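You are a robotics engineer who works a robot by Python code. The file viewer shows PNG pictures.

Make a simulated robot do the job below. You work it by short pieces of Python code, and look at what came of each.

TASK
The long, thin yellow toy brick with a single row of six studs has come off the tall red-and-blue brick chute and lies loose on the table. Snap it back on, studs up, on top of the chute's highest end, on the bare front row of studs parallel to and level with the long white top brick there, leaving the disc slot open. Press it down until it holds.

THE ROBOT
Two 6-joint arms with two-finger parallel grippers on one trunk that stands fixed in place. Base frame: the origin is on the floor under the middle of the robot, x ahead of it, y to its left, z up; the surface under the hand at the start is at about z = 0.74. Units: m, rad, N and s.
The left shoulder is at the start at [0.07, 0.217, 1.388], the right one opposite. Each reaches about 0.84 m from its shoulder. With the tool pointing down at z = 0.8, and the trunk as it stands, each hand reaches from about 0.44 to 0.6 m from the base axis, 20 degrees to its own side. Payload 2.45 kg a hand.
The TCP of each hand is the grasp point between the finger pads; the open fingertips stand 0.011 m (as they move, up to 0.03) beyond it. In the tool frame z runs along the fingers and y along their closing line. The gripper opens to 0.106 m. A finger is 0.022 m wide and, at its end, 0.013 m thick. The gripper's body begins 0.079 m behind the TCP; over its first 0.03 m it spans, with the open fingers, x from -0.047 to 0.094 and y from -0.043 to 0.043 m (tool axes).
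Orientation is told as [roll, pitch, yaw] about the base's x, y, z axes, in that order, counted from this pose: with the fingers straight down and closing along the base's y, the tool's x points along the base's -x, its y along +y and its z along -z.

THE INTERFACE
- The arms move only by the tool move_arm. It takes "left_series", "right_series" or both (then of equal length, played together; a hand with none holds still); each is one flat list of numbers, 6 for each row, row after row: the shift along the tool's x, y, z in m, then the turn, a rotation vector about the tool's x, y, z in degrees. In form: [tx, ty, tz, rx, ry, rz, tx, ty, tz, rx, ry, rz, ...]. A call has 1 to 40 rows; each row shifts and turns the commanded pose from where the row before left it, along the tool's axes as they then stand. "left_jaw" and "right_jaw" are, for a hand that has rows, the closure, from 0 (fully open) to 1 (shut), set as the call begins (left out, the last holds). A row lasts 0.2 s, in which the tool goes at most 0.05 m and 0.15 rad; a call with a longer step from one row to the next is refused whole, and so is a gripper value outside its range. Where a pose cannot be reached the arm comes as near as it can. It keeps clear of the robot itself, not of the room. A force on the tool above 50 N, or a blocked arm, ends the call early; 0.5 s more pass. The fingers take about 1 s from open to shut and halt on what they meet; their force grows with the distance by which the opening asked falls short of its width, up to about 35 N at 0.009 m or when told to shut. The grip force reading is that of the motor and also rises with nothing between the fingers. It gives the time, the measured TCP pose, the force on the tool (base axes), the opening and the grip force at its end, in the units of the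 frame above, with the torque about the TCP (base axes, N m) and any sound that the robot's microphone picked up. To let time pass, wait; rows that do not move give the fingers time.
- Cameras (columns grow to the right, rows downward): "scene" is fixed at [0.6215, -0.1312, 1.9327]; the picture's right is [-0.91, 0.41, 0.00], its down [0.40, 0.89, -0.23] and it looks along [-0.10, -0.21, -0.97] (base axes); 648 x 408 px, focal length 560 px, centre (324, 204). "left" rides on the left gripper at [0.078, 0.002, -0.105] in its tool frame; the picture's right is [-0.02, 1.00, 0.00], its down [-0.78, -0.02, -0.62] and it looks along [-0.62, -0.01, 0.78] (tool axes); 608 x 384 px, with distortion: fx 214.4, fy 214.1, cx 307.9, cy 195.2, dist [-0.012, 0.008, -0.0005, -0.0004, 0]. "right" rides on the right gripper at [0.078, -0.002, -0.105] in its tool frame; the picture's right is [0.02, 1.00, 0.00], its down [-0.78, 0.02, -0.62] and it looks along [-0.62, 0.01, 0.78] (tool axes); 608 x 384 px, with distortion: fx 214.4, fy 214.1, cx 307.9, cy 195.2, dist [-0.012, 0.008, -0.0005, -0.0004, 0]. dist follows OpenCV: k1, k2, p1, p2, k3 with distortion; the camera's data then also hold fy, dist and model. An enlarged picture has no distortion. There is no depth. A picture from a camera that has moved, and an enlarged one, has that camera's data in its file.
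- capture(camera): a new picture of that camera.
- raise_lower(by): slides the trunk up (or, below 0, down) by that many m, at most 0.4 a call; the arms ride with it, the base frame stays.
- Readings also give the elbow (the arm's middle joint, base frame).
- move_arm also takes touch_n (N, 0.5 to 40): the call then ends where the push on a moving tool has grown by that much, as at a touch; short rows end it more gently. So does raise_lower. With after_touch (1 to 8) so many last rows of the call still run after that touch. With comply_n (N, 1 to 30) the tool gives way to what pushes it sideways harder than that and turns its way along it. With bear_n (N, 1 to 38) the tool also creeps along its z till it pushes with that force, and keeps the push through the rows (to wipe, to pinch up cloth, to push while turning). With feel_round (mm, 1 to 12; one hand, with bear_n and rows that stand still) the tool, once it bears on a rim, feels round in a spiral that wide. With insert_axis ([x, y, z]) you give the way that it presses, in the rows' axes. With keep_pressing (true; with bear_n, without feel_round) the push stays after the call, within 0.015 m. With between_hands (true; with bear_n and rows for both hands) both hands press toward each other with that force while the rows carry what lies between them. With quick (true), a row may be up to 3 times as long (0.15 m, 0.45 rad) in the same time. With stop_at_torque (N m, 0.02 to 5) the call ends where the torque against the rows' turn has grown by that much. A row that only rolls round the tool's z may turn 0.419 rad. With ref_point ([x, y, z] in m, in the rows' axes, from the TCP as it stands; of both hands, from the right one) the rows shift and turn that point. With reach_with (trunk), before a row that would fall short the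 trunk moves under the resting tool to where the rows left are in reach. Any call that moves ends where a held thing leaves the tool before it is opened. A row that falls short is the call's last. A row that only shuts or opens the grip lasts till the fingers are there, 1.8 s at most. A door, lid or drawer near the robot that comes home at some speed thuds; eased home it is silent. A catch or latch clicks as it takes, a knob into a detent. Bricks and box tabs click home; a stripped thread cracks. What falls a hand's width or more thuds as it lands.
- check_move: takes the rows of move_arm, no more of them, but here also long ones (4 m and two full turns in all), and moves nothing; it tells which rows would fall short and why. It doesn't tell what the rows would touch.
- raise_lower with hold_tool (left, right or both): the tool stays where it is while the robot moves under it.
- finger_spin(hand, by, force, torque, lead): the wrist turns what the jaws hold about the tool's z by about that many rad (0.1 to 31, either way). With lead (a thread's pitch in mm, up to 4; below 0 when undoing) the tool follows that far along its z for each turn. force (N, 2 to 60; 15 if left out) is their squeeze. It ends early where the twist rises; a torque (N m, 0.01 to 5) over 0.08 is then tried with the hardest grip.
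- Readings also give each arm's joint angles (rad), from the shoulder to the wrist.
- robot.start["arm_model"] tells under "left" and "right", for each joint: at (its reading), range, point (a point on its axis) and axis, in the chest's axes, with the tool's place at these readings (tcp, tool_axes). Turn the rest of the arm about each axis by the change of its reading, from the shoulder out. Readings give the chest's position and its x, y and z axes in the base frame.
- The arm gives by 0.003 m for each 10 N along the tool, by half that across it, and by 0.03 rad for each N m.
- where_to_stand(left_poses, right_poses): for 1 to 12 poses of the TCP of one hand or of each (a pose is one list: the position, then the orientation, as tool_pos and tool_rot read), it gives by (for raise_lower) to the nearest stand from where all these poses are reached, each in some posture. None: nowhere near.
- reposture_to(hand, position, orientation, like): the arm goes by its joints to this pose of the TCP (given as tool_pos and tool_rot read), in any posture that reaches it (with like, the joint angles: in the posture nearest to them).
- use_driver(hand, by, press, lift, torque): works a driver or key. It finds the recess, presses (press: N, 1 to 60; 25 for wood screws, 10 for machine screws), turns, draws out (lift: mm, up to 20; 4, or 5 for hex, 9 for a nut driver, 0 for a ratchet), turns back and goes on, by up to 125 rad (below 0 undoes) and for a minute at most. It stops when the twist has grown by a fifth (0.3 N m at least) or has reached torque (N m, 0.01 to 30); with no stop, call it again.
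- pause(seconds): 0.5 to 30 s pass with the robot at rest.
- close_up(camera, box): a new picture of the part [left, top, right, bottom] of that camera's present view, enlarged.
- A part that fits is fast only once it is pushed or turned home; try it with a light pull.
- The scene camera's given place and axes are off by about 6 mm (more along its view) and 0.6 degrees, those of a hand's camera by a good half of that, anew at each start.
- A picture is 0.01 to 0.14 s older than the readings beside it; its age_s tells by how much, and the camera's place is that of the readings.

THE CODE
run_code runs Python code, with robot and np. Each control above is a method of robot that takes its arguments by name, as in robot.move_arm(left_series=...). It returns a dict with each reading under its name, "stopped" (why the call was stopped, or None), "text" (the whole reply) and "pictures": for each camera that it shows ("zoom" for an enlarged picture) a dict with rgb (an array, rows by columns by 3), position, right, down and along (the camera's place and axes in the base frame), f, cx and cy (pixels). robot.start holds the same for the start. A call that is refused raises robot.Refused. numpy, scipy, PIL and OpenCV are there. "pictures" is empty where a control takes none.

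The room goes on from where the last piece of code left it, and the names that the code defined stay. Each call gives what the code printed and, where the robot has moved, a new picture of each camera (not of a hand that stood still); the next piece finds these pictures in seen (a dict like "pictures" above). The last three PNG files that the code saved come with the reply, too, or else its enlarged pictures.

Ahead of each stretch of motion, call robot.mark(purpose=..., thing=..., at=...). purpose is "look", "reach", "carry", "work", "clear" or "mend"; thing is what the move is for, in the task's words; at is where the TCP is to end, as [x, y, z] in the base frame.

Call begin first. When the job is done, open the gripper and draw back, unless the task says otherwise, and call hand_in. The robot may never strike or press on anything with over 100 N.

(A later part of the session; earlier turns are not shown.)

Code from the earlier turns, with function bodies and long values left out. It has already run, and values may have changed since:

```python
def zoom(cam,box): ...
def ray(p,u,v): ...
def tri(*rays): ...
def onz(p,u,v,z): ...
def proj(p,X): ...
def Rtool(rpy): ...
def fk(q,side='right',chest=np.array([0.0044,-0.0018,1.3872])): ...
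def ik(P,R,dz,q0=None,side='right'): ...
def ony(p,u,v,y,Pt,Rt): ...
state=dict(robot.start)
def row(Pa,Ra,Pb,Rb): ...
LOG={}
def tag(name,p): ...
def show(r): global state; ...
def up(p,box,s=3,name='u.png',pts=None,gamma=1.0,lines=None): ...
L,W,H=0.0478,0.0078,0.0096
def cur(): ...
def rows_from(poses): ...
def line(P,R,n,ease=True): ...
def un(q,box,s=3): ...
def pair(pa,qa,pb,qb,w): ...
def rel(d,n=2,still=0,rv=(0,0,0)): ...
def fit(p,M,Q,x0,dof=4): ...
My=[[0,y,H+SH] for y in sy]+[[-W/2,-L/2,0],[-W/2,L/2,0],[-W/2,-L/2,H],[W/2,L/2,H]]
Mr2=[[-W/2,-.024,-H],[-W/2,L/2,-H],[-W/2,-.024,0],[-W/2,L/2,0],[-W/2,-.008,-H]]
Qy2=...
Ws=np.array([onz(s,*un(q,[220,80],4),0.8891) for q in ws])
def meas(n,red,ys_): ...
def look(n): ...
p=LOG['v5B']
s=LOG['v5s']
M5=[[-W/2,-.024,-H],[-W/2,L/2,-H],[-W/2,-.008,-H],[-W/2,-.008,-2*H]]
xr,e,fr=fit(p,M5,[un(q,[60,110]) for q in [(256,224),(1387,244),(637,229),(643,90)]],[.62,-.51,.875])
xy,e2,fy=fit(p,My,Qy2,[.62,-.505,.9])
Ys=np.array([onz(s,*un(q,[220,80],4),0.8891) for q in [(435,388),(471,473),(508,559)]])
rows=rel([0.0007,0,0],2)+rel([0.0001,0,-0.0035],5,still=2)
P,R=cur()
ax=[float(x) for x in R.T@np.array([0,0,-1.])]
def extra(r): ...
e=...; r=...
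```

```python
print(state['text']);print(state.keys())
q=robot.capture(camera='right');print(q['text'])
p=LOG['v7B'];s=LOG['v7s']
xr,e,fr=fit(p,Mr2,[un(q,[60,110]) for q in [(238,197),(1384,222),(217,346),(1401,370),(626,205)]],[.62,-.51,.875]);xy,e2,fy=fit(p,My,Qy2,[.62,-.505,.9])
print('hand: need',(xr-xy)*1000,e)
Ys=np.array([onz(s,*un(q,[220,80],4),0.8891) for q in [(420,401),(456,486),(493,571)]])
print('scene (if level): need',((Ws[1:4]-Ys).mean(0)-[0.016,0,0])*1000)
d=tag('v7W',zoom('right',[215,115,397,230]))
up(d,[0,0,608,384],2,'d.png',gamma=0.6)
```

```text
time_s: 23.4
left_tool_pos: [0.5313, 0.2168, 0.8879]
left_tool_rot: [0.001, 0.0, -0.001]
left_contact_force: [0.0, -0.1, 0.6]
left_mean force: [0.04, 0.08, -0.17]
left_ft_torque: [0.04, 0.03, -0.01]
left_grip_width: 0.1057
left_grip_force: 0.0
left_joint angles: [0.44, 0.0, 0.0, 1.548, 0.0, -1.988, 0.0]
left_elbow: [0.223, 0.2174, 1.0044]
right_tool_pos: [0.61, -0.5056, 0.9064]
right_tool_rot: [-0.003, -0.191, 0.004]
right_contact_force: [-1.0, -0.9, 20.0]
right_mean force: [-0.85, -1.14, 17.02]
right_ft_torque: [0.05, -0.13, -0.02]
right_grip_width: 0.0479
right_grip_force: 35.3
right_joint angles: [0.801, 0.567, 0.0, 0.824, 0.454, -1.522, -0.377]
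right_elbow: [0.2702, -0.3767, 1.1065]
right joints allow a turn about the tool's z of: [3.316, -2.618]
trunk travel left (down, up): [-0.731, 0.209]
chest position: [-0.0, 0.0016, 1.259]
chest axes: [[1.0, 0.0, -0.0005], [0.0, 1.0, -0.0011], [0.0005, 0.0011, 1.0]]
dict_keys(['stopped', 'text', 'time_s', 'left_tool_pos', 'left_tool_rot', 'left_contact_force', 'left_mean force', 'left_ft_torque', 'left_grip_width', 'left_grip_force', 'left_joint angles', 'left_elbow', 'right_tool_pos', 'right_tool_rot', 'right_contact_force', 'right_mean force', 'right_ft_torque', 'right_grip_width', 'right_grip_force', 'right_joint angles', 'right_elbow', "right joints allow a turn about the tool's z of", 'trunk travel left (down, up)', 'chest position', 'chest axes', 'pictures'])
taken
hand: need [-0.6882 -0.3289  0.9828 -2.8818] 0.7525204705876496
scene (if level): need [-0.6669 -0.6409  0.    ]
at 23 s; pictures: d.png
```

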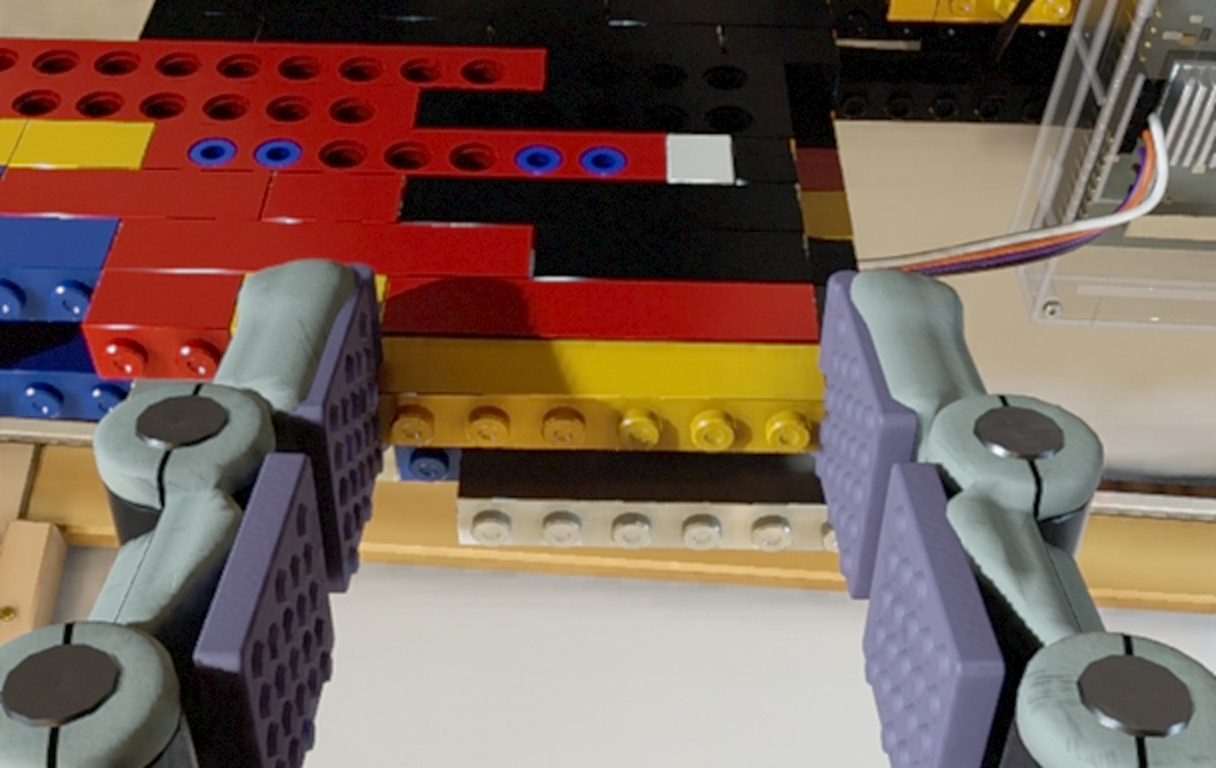

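```python
P,R=cur()
robot.mark(purpose='work',thing='yellow toy brick',at=(P+[-0.0006,-0.0003,0]).tolist())
ax=[float(x) for x in R.T@np.array([0,0,-1.])]
r=robot.move_arm(right_series=rel([-0.0006,-0.0003,0],2,still=8),bear_n=33,insert_axis=ax);show(r);extra(r);print(r['right_mean force'])
look('v8')
```

```text
{'stopped': None, 'time_s': 25.7, 'right_tool_pos': [0.6098, -0.5061, 0.9061], 'right_tool_rot': [-0.017, -0.201, 0.005], 'right_contact_force': [-1.4, -1.3, 33.2], 'right_ft_torque': [-0.13, -0.21, -0.06], 'right_grip_width': 0.0479, 'right_grip_force': 35.1, 'right_joint angles': [0.799, 0.564, 0.0, 0.819, 0.447, -1.501, -0.377]}
['time_s: 25.7', "right joints allow a turn about the tool's z of: [3.316, -2.618]"]
[-1.09, -1.13, 31.34]
at 26 s; pictures: scene, c.png, d.png
```

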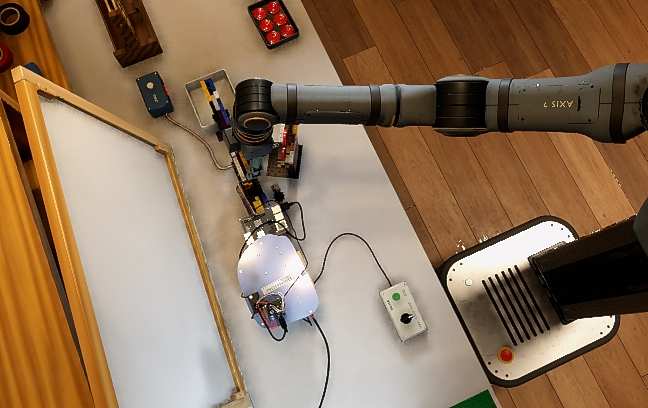

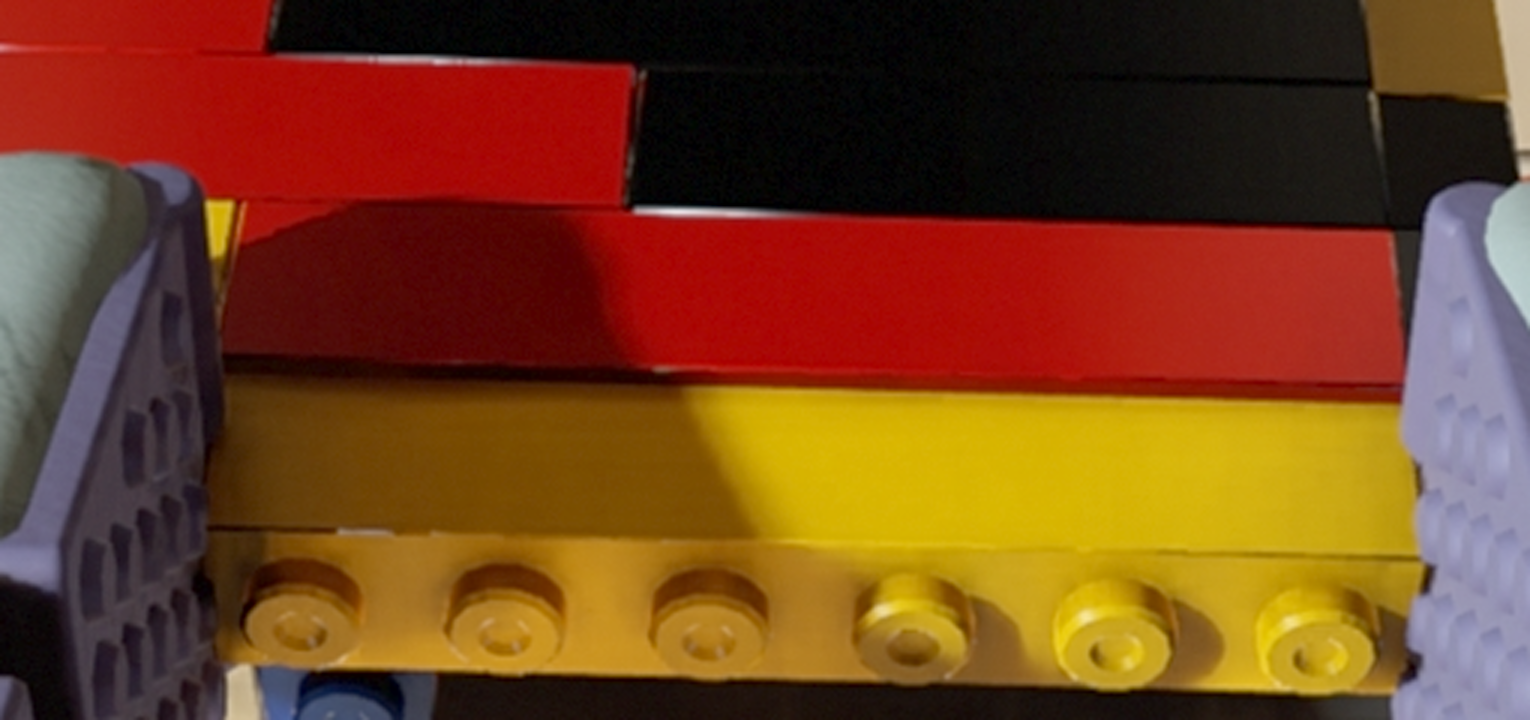

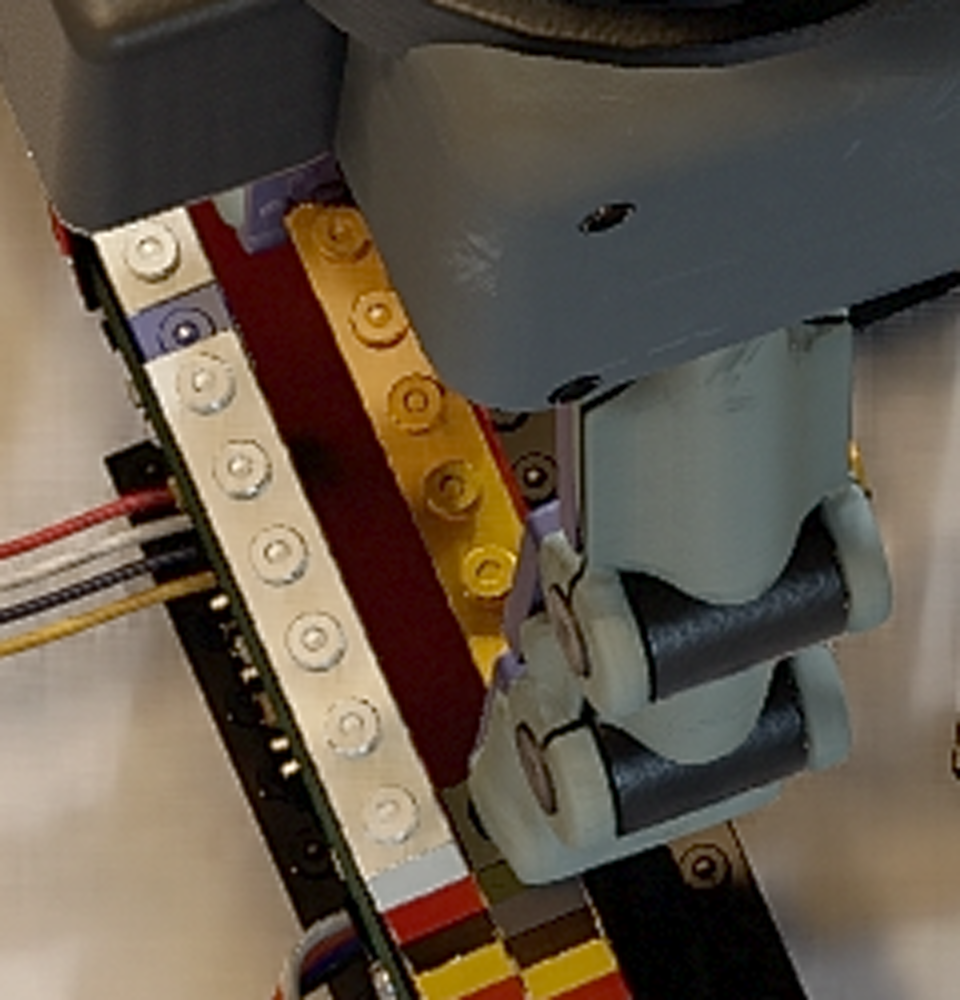

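```python
r=robot.pause(seconds=0.5);show(r);extra(r);print(r['right_mean force'])
look('v9')
```

```text
{'stopped': None, 'time_s': 26.2, 'right_tool_pos': [0.6098, -0.5061, 0.9061], 'right_tool_rot': [-0.017, -0.201, 0.005], 'right_contact_force': [-2.3, -2.2, 32.9], 'right_ft_torque': [-0.15, -0.19, -0.07], 'right_grip_width': 0.0479, 'right_grip_force': 34.7, 'right_joint angles': [0.799, 0.564, 0.0, 0.82, 0.447, -1.503, -0.377]}
['time_s: 26.2']
[-1.32, -0.85, 32.45]
at 27 s; pictures: scene, c.png, d.png
```

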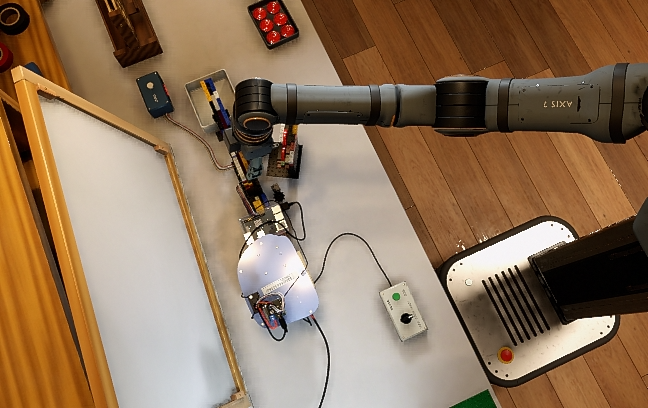

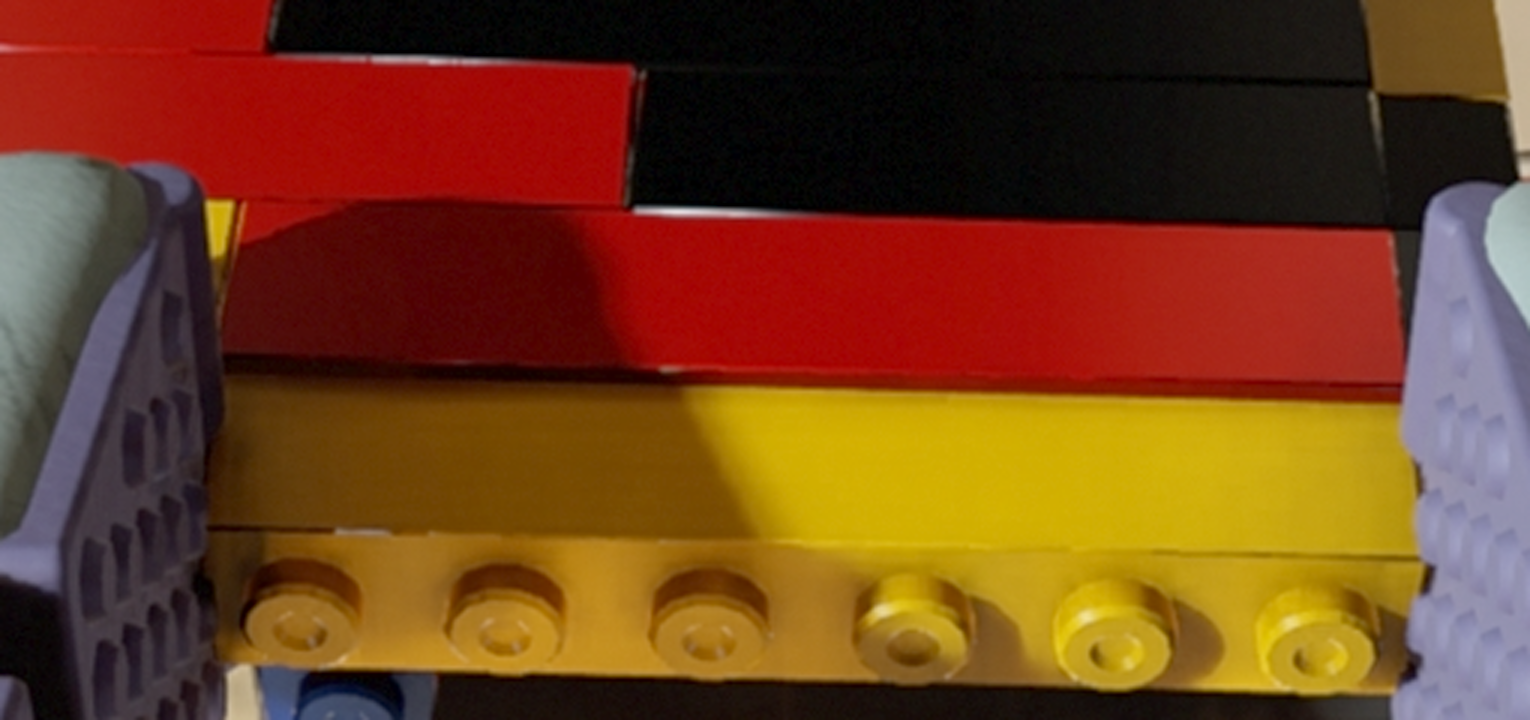

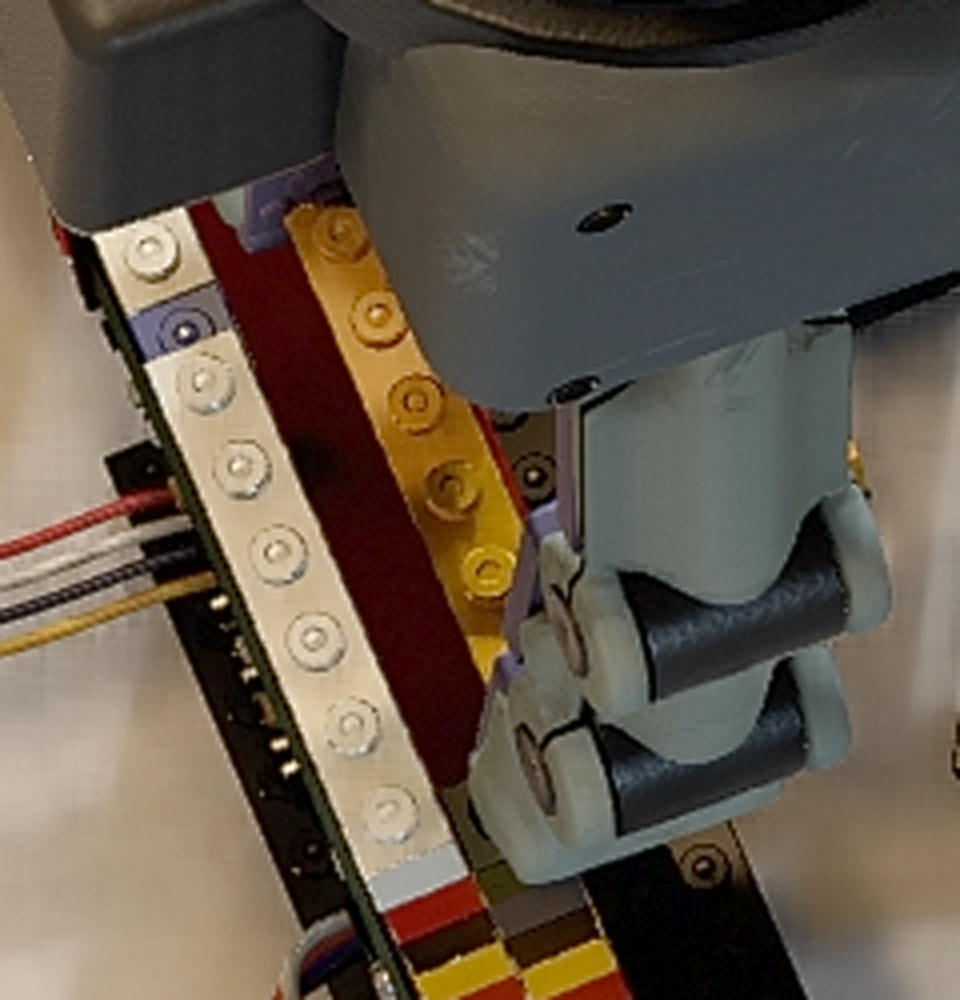

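```python
P,R=cur();z0=P[2]
robot.mark(purpose='work',thing='yellow toy brick',at=(P+[0,0,0.002]).tolist())
def brief(r): 
    global state;state=r
    print(r['stopped'],r['right_tool_pos'],r['right_tool_rot'],r.get('right_mean force'),r['right_contact_force'],r['right_ft_torque'],[l for l in r['text'].split('\n') if not l.startswith(('left_','right_','chest','trunk','time','right joints'))])
r=robot.move_arm(right_series=rel([0,0,0.002],1));brief(r)
for i in range(4):
    F=state.get('right_mean force',state['right_contact_force'])[2]
    if F<-2 or state['right_tool_pos'][2]>z0+0.0025: break
    dz=(F+3)*0.0003 if F>3 else 0.0016
    r=robot.move_arm(right_series=rel([0,0,dz],max(1,int(dz/0.002)),still=0 if F>10 else 2));print(dz);brief(r)
look('v10')
```

```text
None [0.6099, -0.5061, 0.9062] [-0.017, -0.199, 0.003] None [1.2, -0.9, 27.2] [-0.12, -0.26, -0.02] []
0.009059999999999999
None [0.6101, -0.5062, 0.9064] [-0.013, -0.189, 0.004] None [0.1, -0.3, 15.0] [-0.08, -0.16, -0.02] []
0.005399999999999999
None [0.6099, -0.505, 0.907] [-0.006, -0.182, 0.001] None [0.8, -1.2, 5.8] [-0.17, -0.09, 0.02] []
0.00264
None [0.6096, -0.5047, 0.9072] [-0.004, -0.181, 0.001] [0.79, -1.26, 4.89] [0.3, -1.3, 3.9] [-0.11, -0.08, -0.04] []
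0.0023669999999999997
None [0.6071, -0.506, 0.906] [0.001, -0.175, 0.002] [0.56, -0.05, 1.53] [-0.4, -0.7, -0.1] [0.01, -0.03, 0.0] []
at 32 s; pictures: scene, c.png, d.png
```

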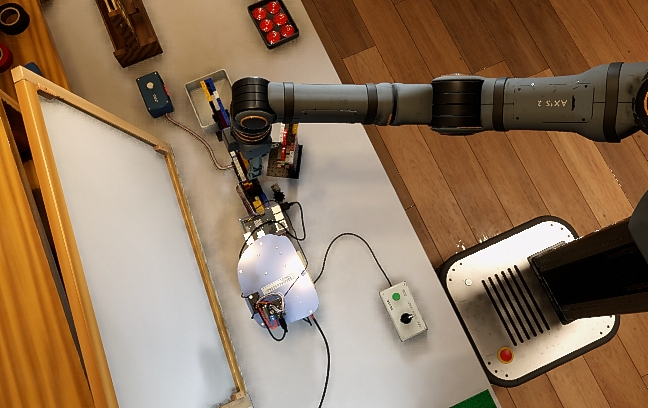

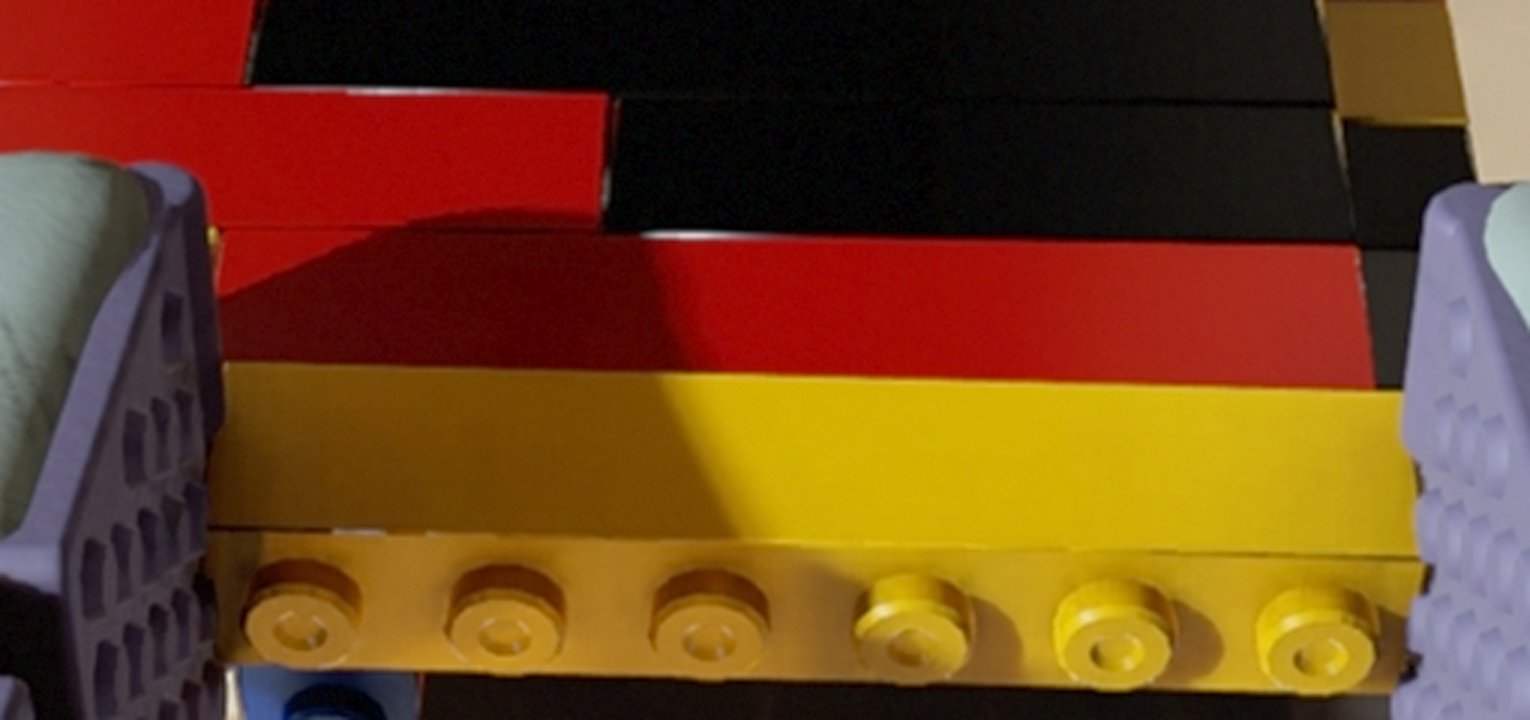

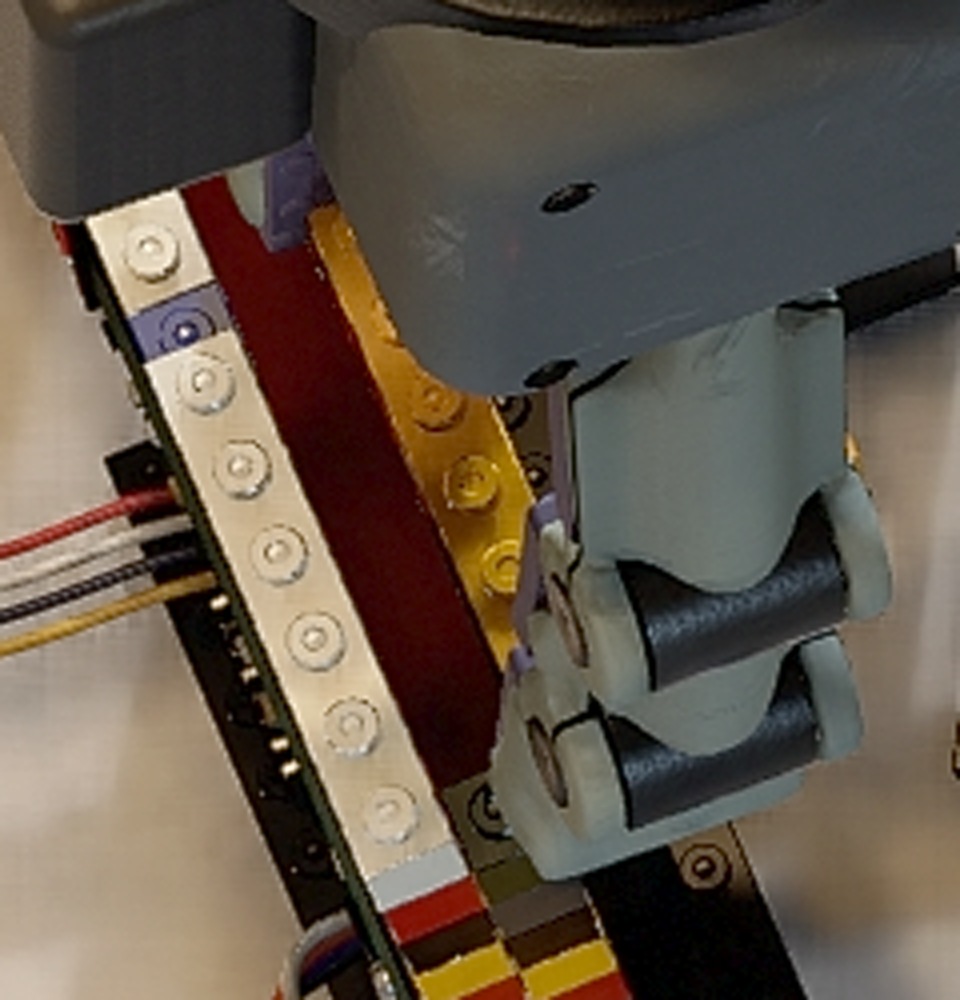

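```python
P,R=cur()
robot.mark(purpose='work',thing='yellow toy brick',at=(P+[0,0,0.004]).tolist())
r=robot.move_arm(right_series=rel([0,0,0.0045],3,still=3),touch_n=4);brief(r)
look('v11')
```

```text
None [0.6089, -0.5064, 0.9123] [0.001, -0.175, 0.0] [0.12, 0.06, 0.08] [0.3, -0.6, 0.5] [0.02, 0.01, 0.02] []
at 33 s; pictures: scene, right, c.png, d.png
```

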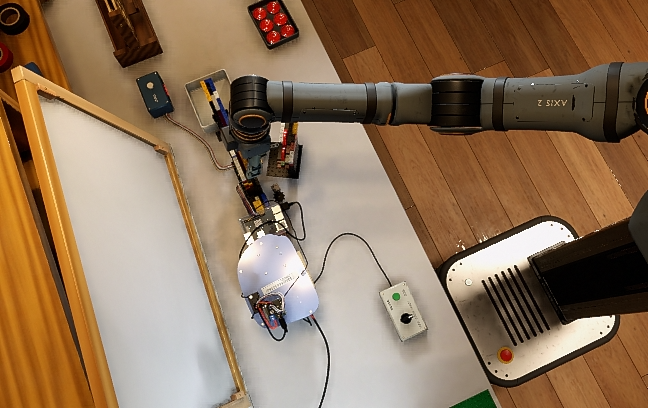

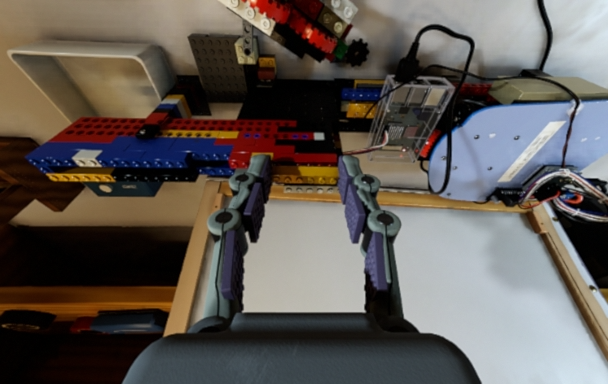

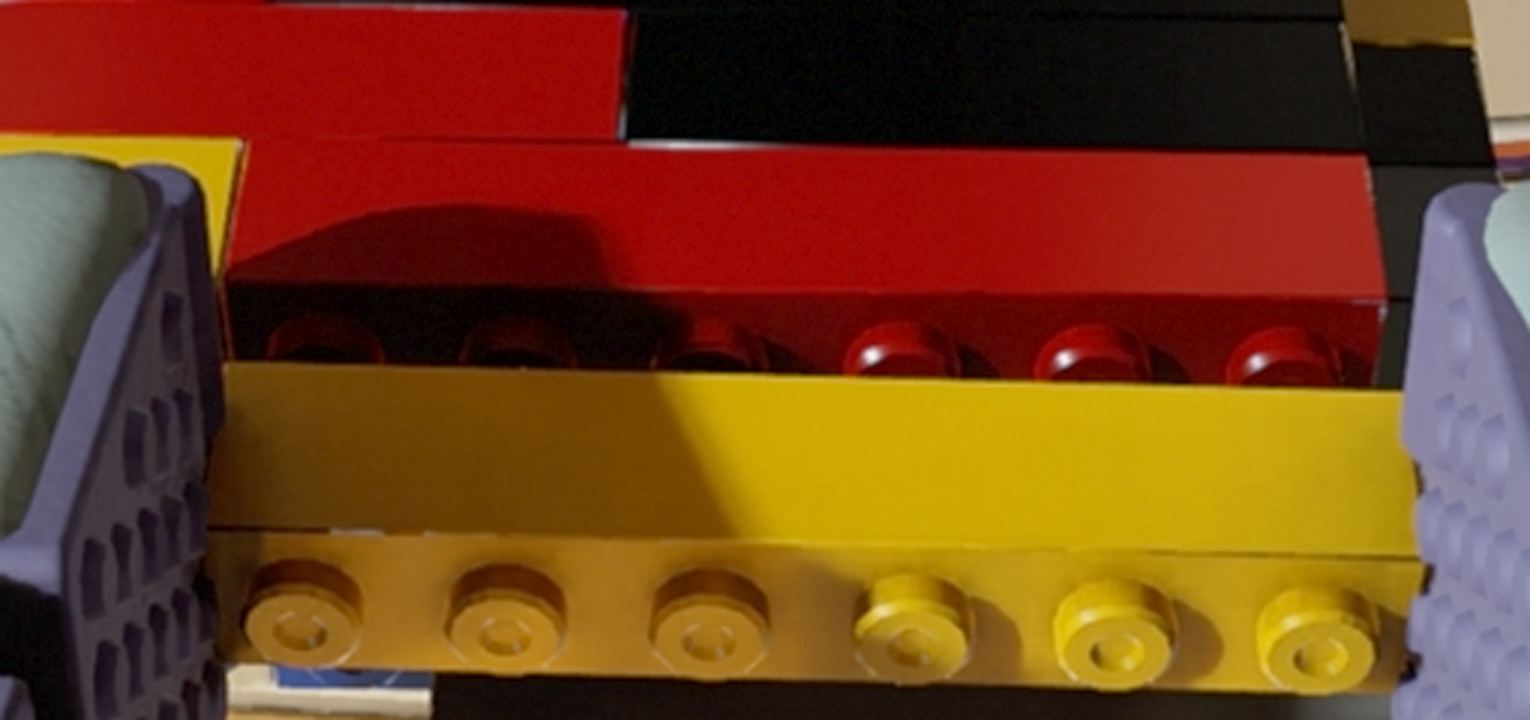

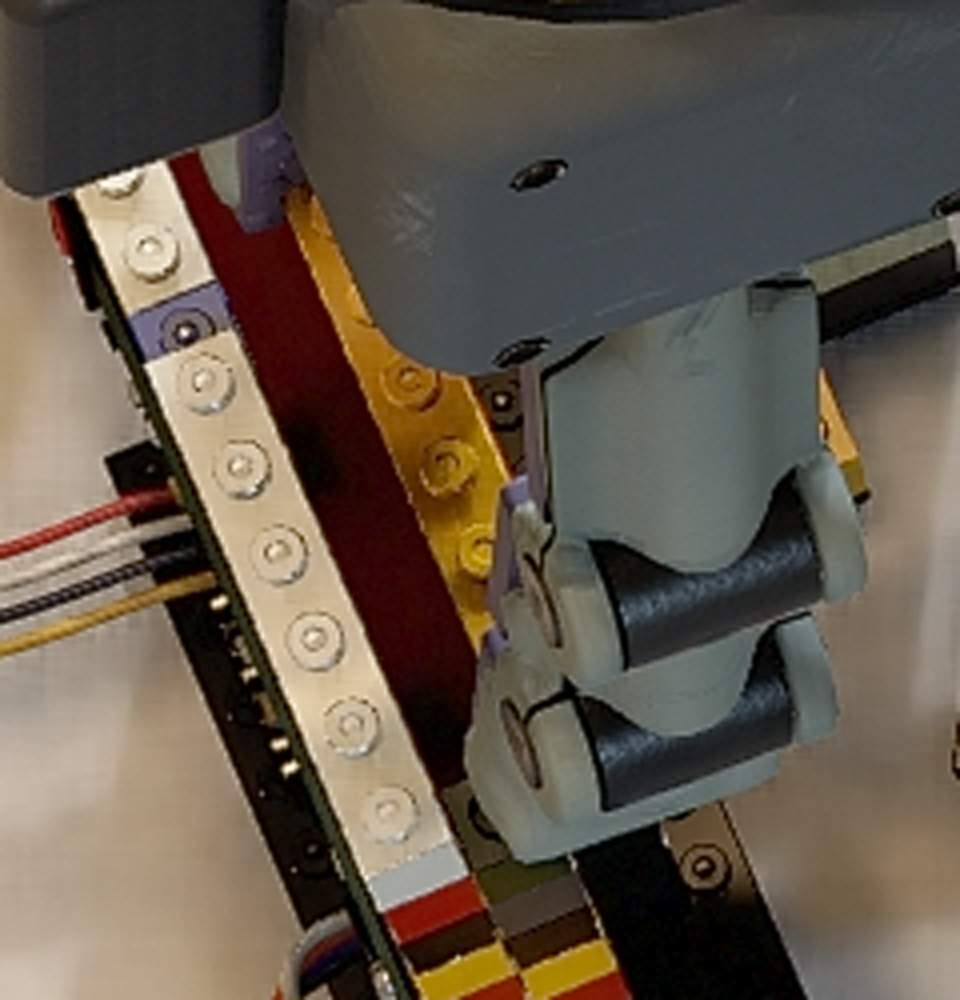

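```python
Qy3=[un(q,[60,110]) for q in [(299,628),(503,633),(707,638),(911,643),(1115,648),(1319,653),(226,362),(1406,392),(200,526),(1398,696)]]
def meas(n,red,ys_,Qy=None):
    p=LOG[n+'B'];s=LOG[n+'s']
    xr,e,fr=fit(p,Mr2,[un(q,[60,110]) for q in red],[.62,-.51,.875]);xy,e2,fy=fit(p,My,Qy or Qy3,[.62,-.505,.9])
    print('hand: need',(xr-xy)*1000,e,e2)
    Ys=np.array([onz(s,*un(q,[220,80],4),0.8891+xy[2]-xr[2]) for q in ys_])
    print('scene: need',((Ws[1:4]-Ys).mean(0)-[0.016,0,0])*1000)
    return xr-xy
need=meas('v11',[(243,138),(1367,157),(219,281),(1387,302),(624,142)],[(411,381),(448,466),(485,552)])
print(fit(LOG['v11B'],My,Qy3,[.62,-.505,.9],6)[:2],fit(LOG['v4B'],My,Qy2,[.62,-.505,.9],6)[:2])
REF=[-0.003,0,0.031]
P,R=cur();d=np.array([-0.0006,-0.0005,0.003])
robot.mark(purpose='work',thing='yellow toy brick',at=(P+d).tolist())
r=robot.move_arm(right_series=rel(d,3,rv=[-0.010,-0.019,0.001]),ref_point=REF);brief(r)
look('v12')
```

```text
hand: need [-1.0923 -0.4423 -3.9886 11.0833] 0.44381985851021577 0.5239752349400559
scene: need [-0.6379 -0.2213 -3.9886]
(array([ 0.6228, -0.5096,  0.8815,  0.0084, -0.0051, -0.    ]), np.float64(0.45922312289284506)) (array([ 0.6218, -0.5084,  0.8792, -0.0071, -0.0196, -0.0004]), np.float64(0.4117529577533349))
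None [0.6088, -0.5054, 0.9153] [-0.004, -0.193, 0.003] None [-0.4, 0.0, 0.1] [0.02, 0.0, -0.02] []
at 34 s; pictures: scene, c.png, d.png
```

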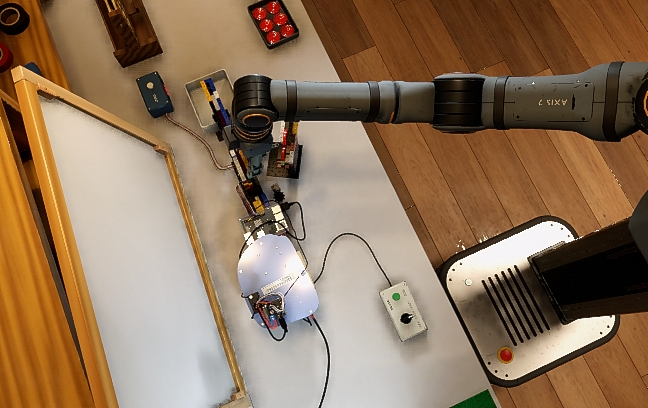

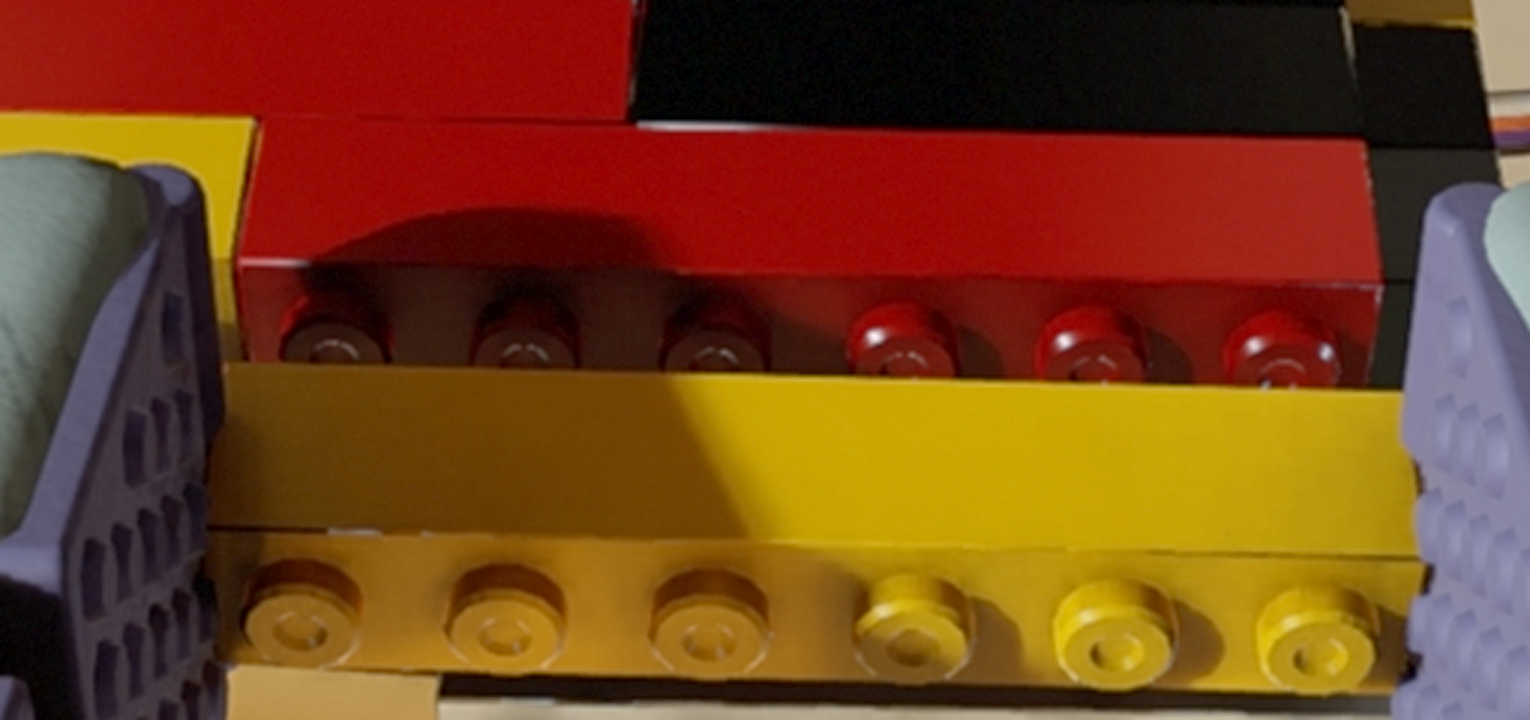

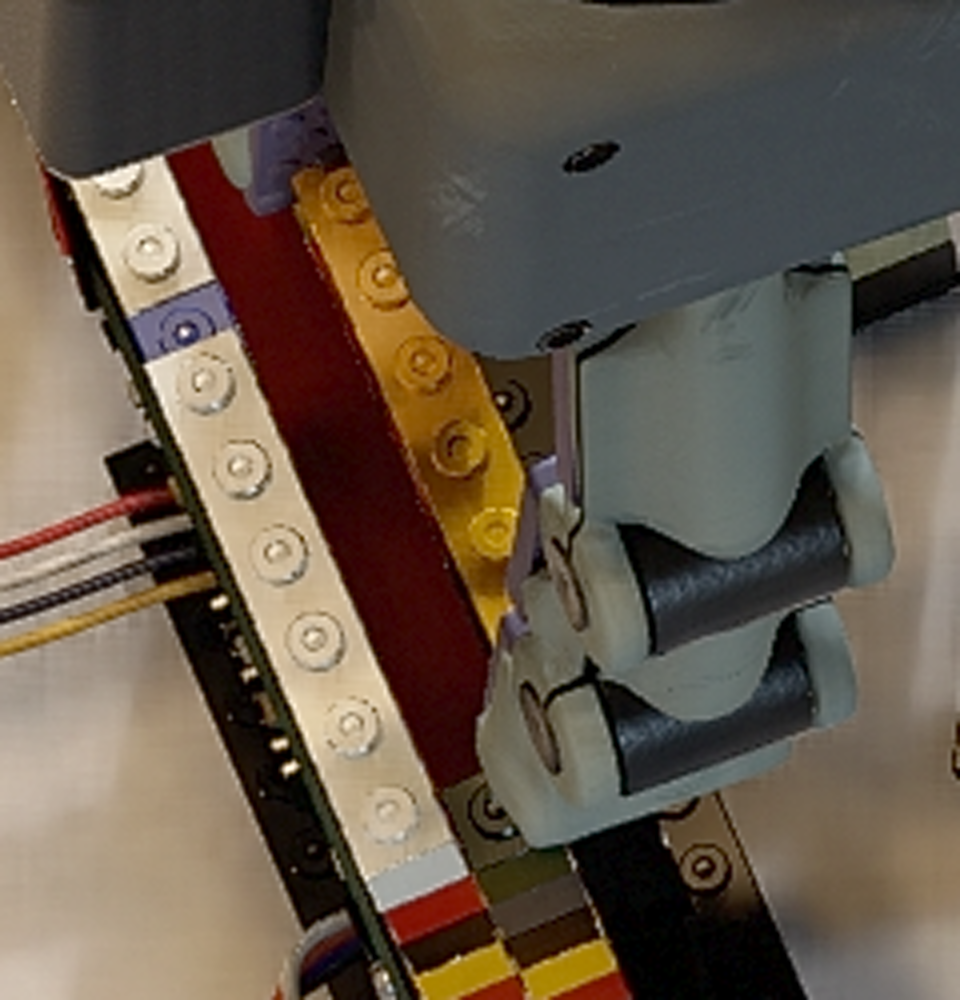

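```python
need=meas('v12',[(258,116),(1366,141),(236,257),(1384,286),(632,124)],[(423,363),(459,448),(495,533)])
P,R=cur()
robot.mark(purpose='work',thing='yellow toy brick',at=(P+need[:3]).tolist())
r=robot.move_arm(right_series=rel([0.0005,need[1],-0.003],2)+rel([0,0,need[2]+0.003-0.0005],4),touch_n=5);brief(r)
look('v13')
```

```text
hand: need [ 0.2411 -0.3243 -6.5751  3.4858] 0.44905446939982807 0.5724989625733146
scene: need [ 0.7687 -0.0611 -6.5751]
None [0.6087, -0.5079, 0.9072] [-0.004, -0.193, 0.001] None [0.1, 0.1, -0.7] [0.0, 0.0, -0.02] []
at 36 s; pictures: scene, right, c.png, d.png
```

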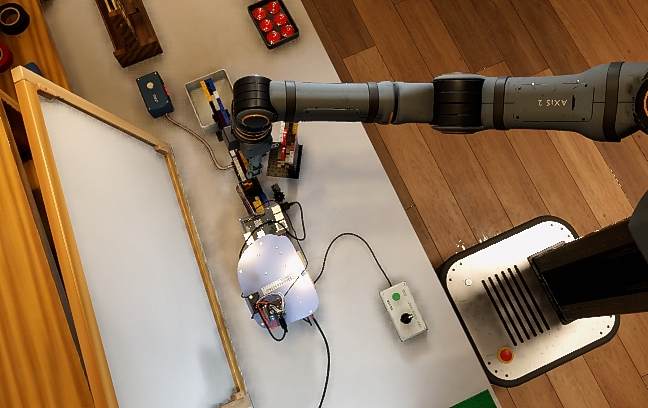

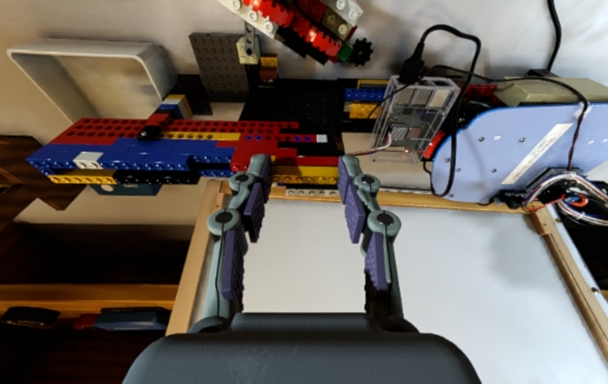

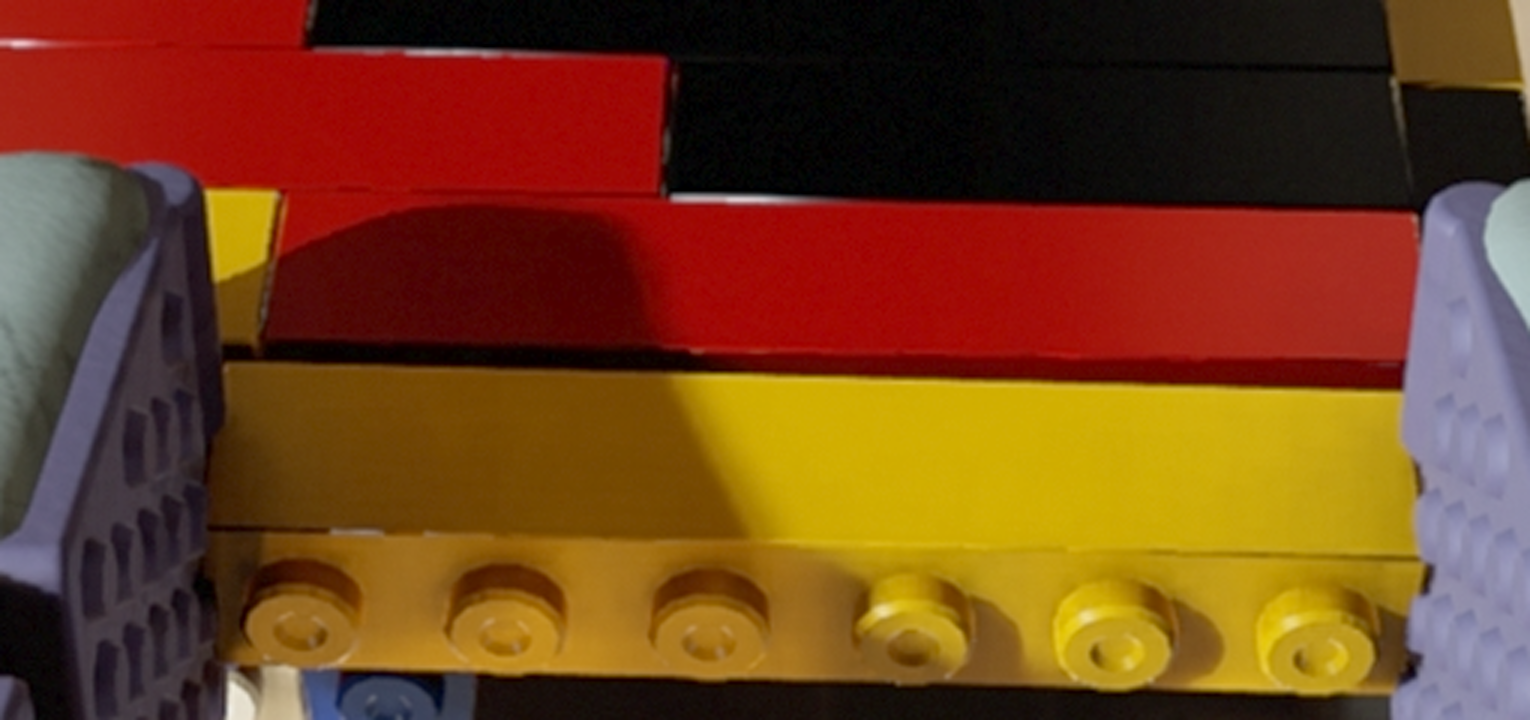

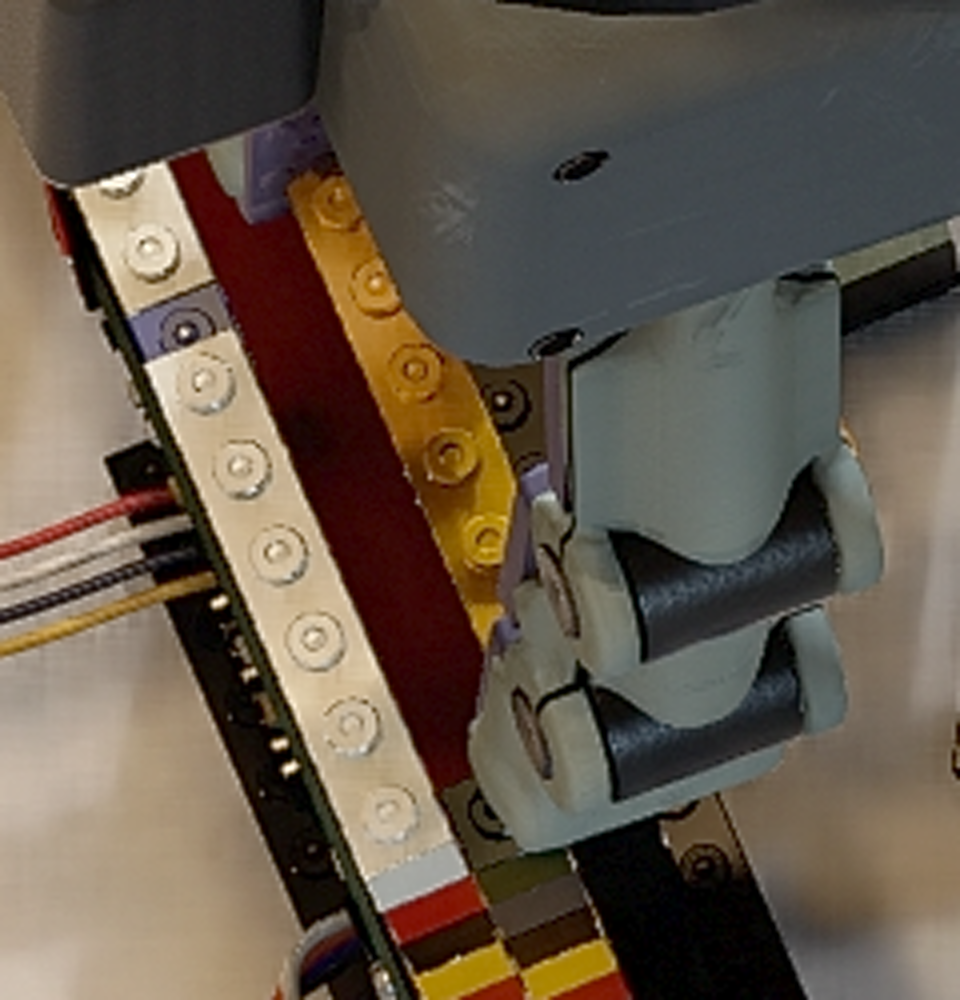

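```python
P,R=cur()
robot.mark(purpose='work',thing='yellow toy brick',at=(P+[0,0.001,-0.0012]).tolist())
r=robot.move_arm(right_series=rel([-0.0001,0.0010,-0.0010],2));brief(r)
look('v14')
```

```text
None [0.6083, -0.5074, 0.9067] [-0.007, -0.195, 0.005] None [0.6, -0.5, 0.5] [-0.03, 0.01, 0.02] []
at 37 s; pictures: scene, c.png, d.png
```

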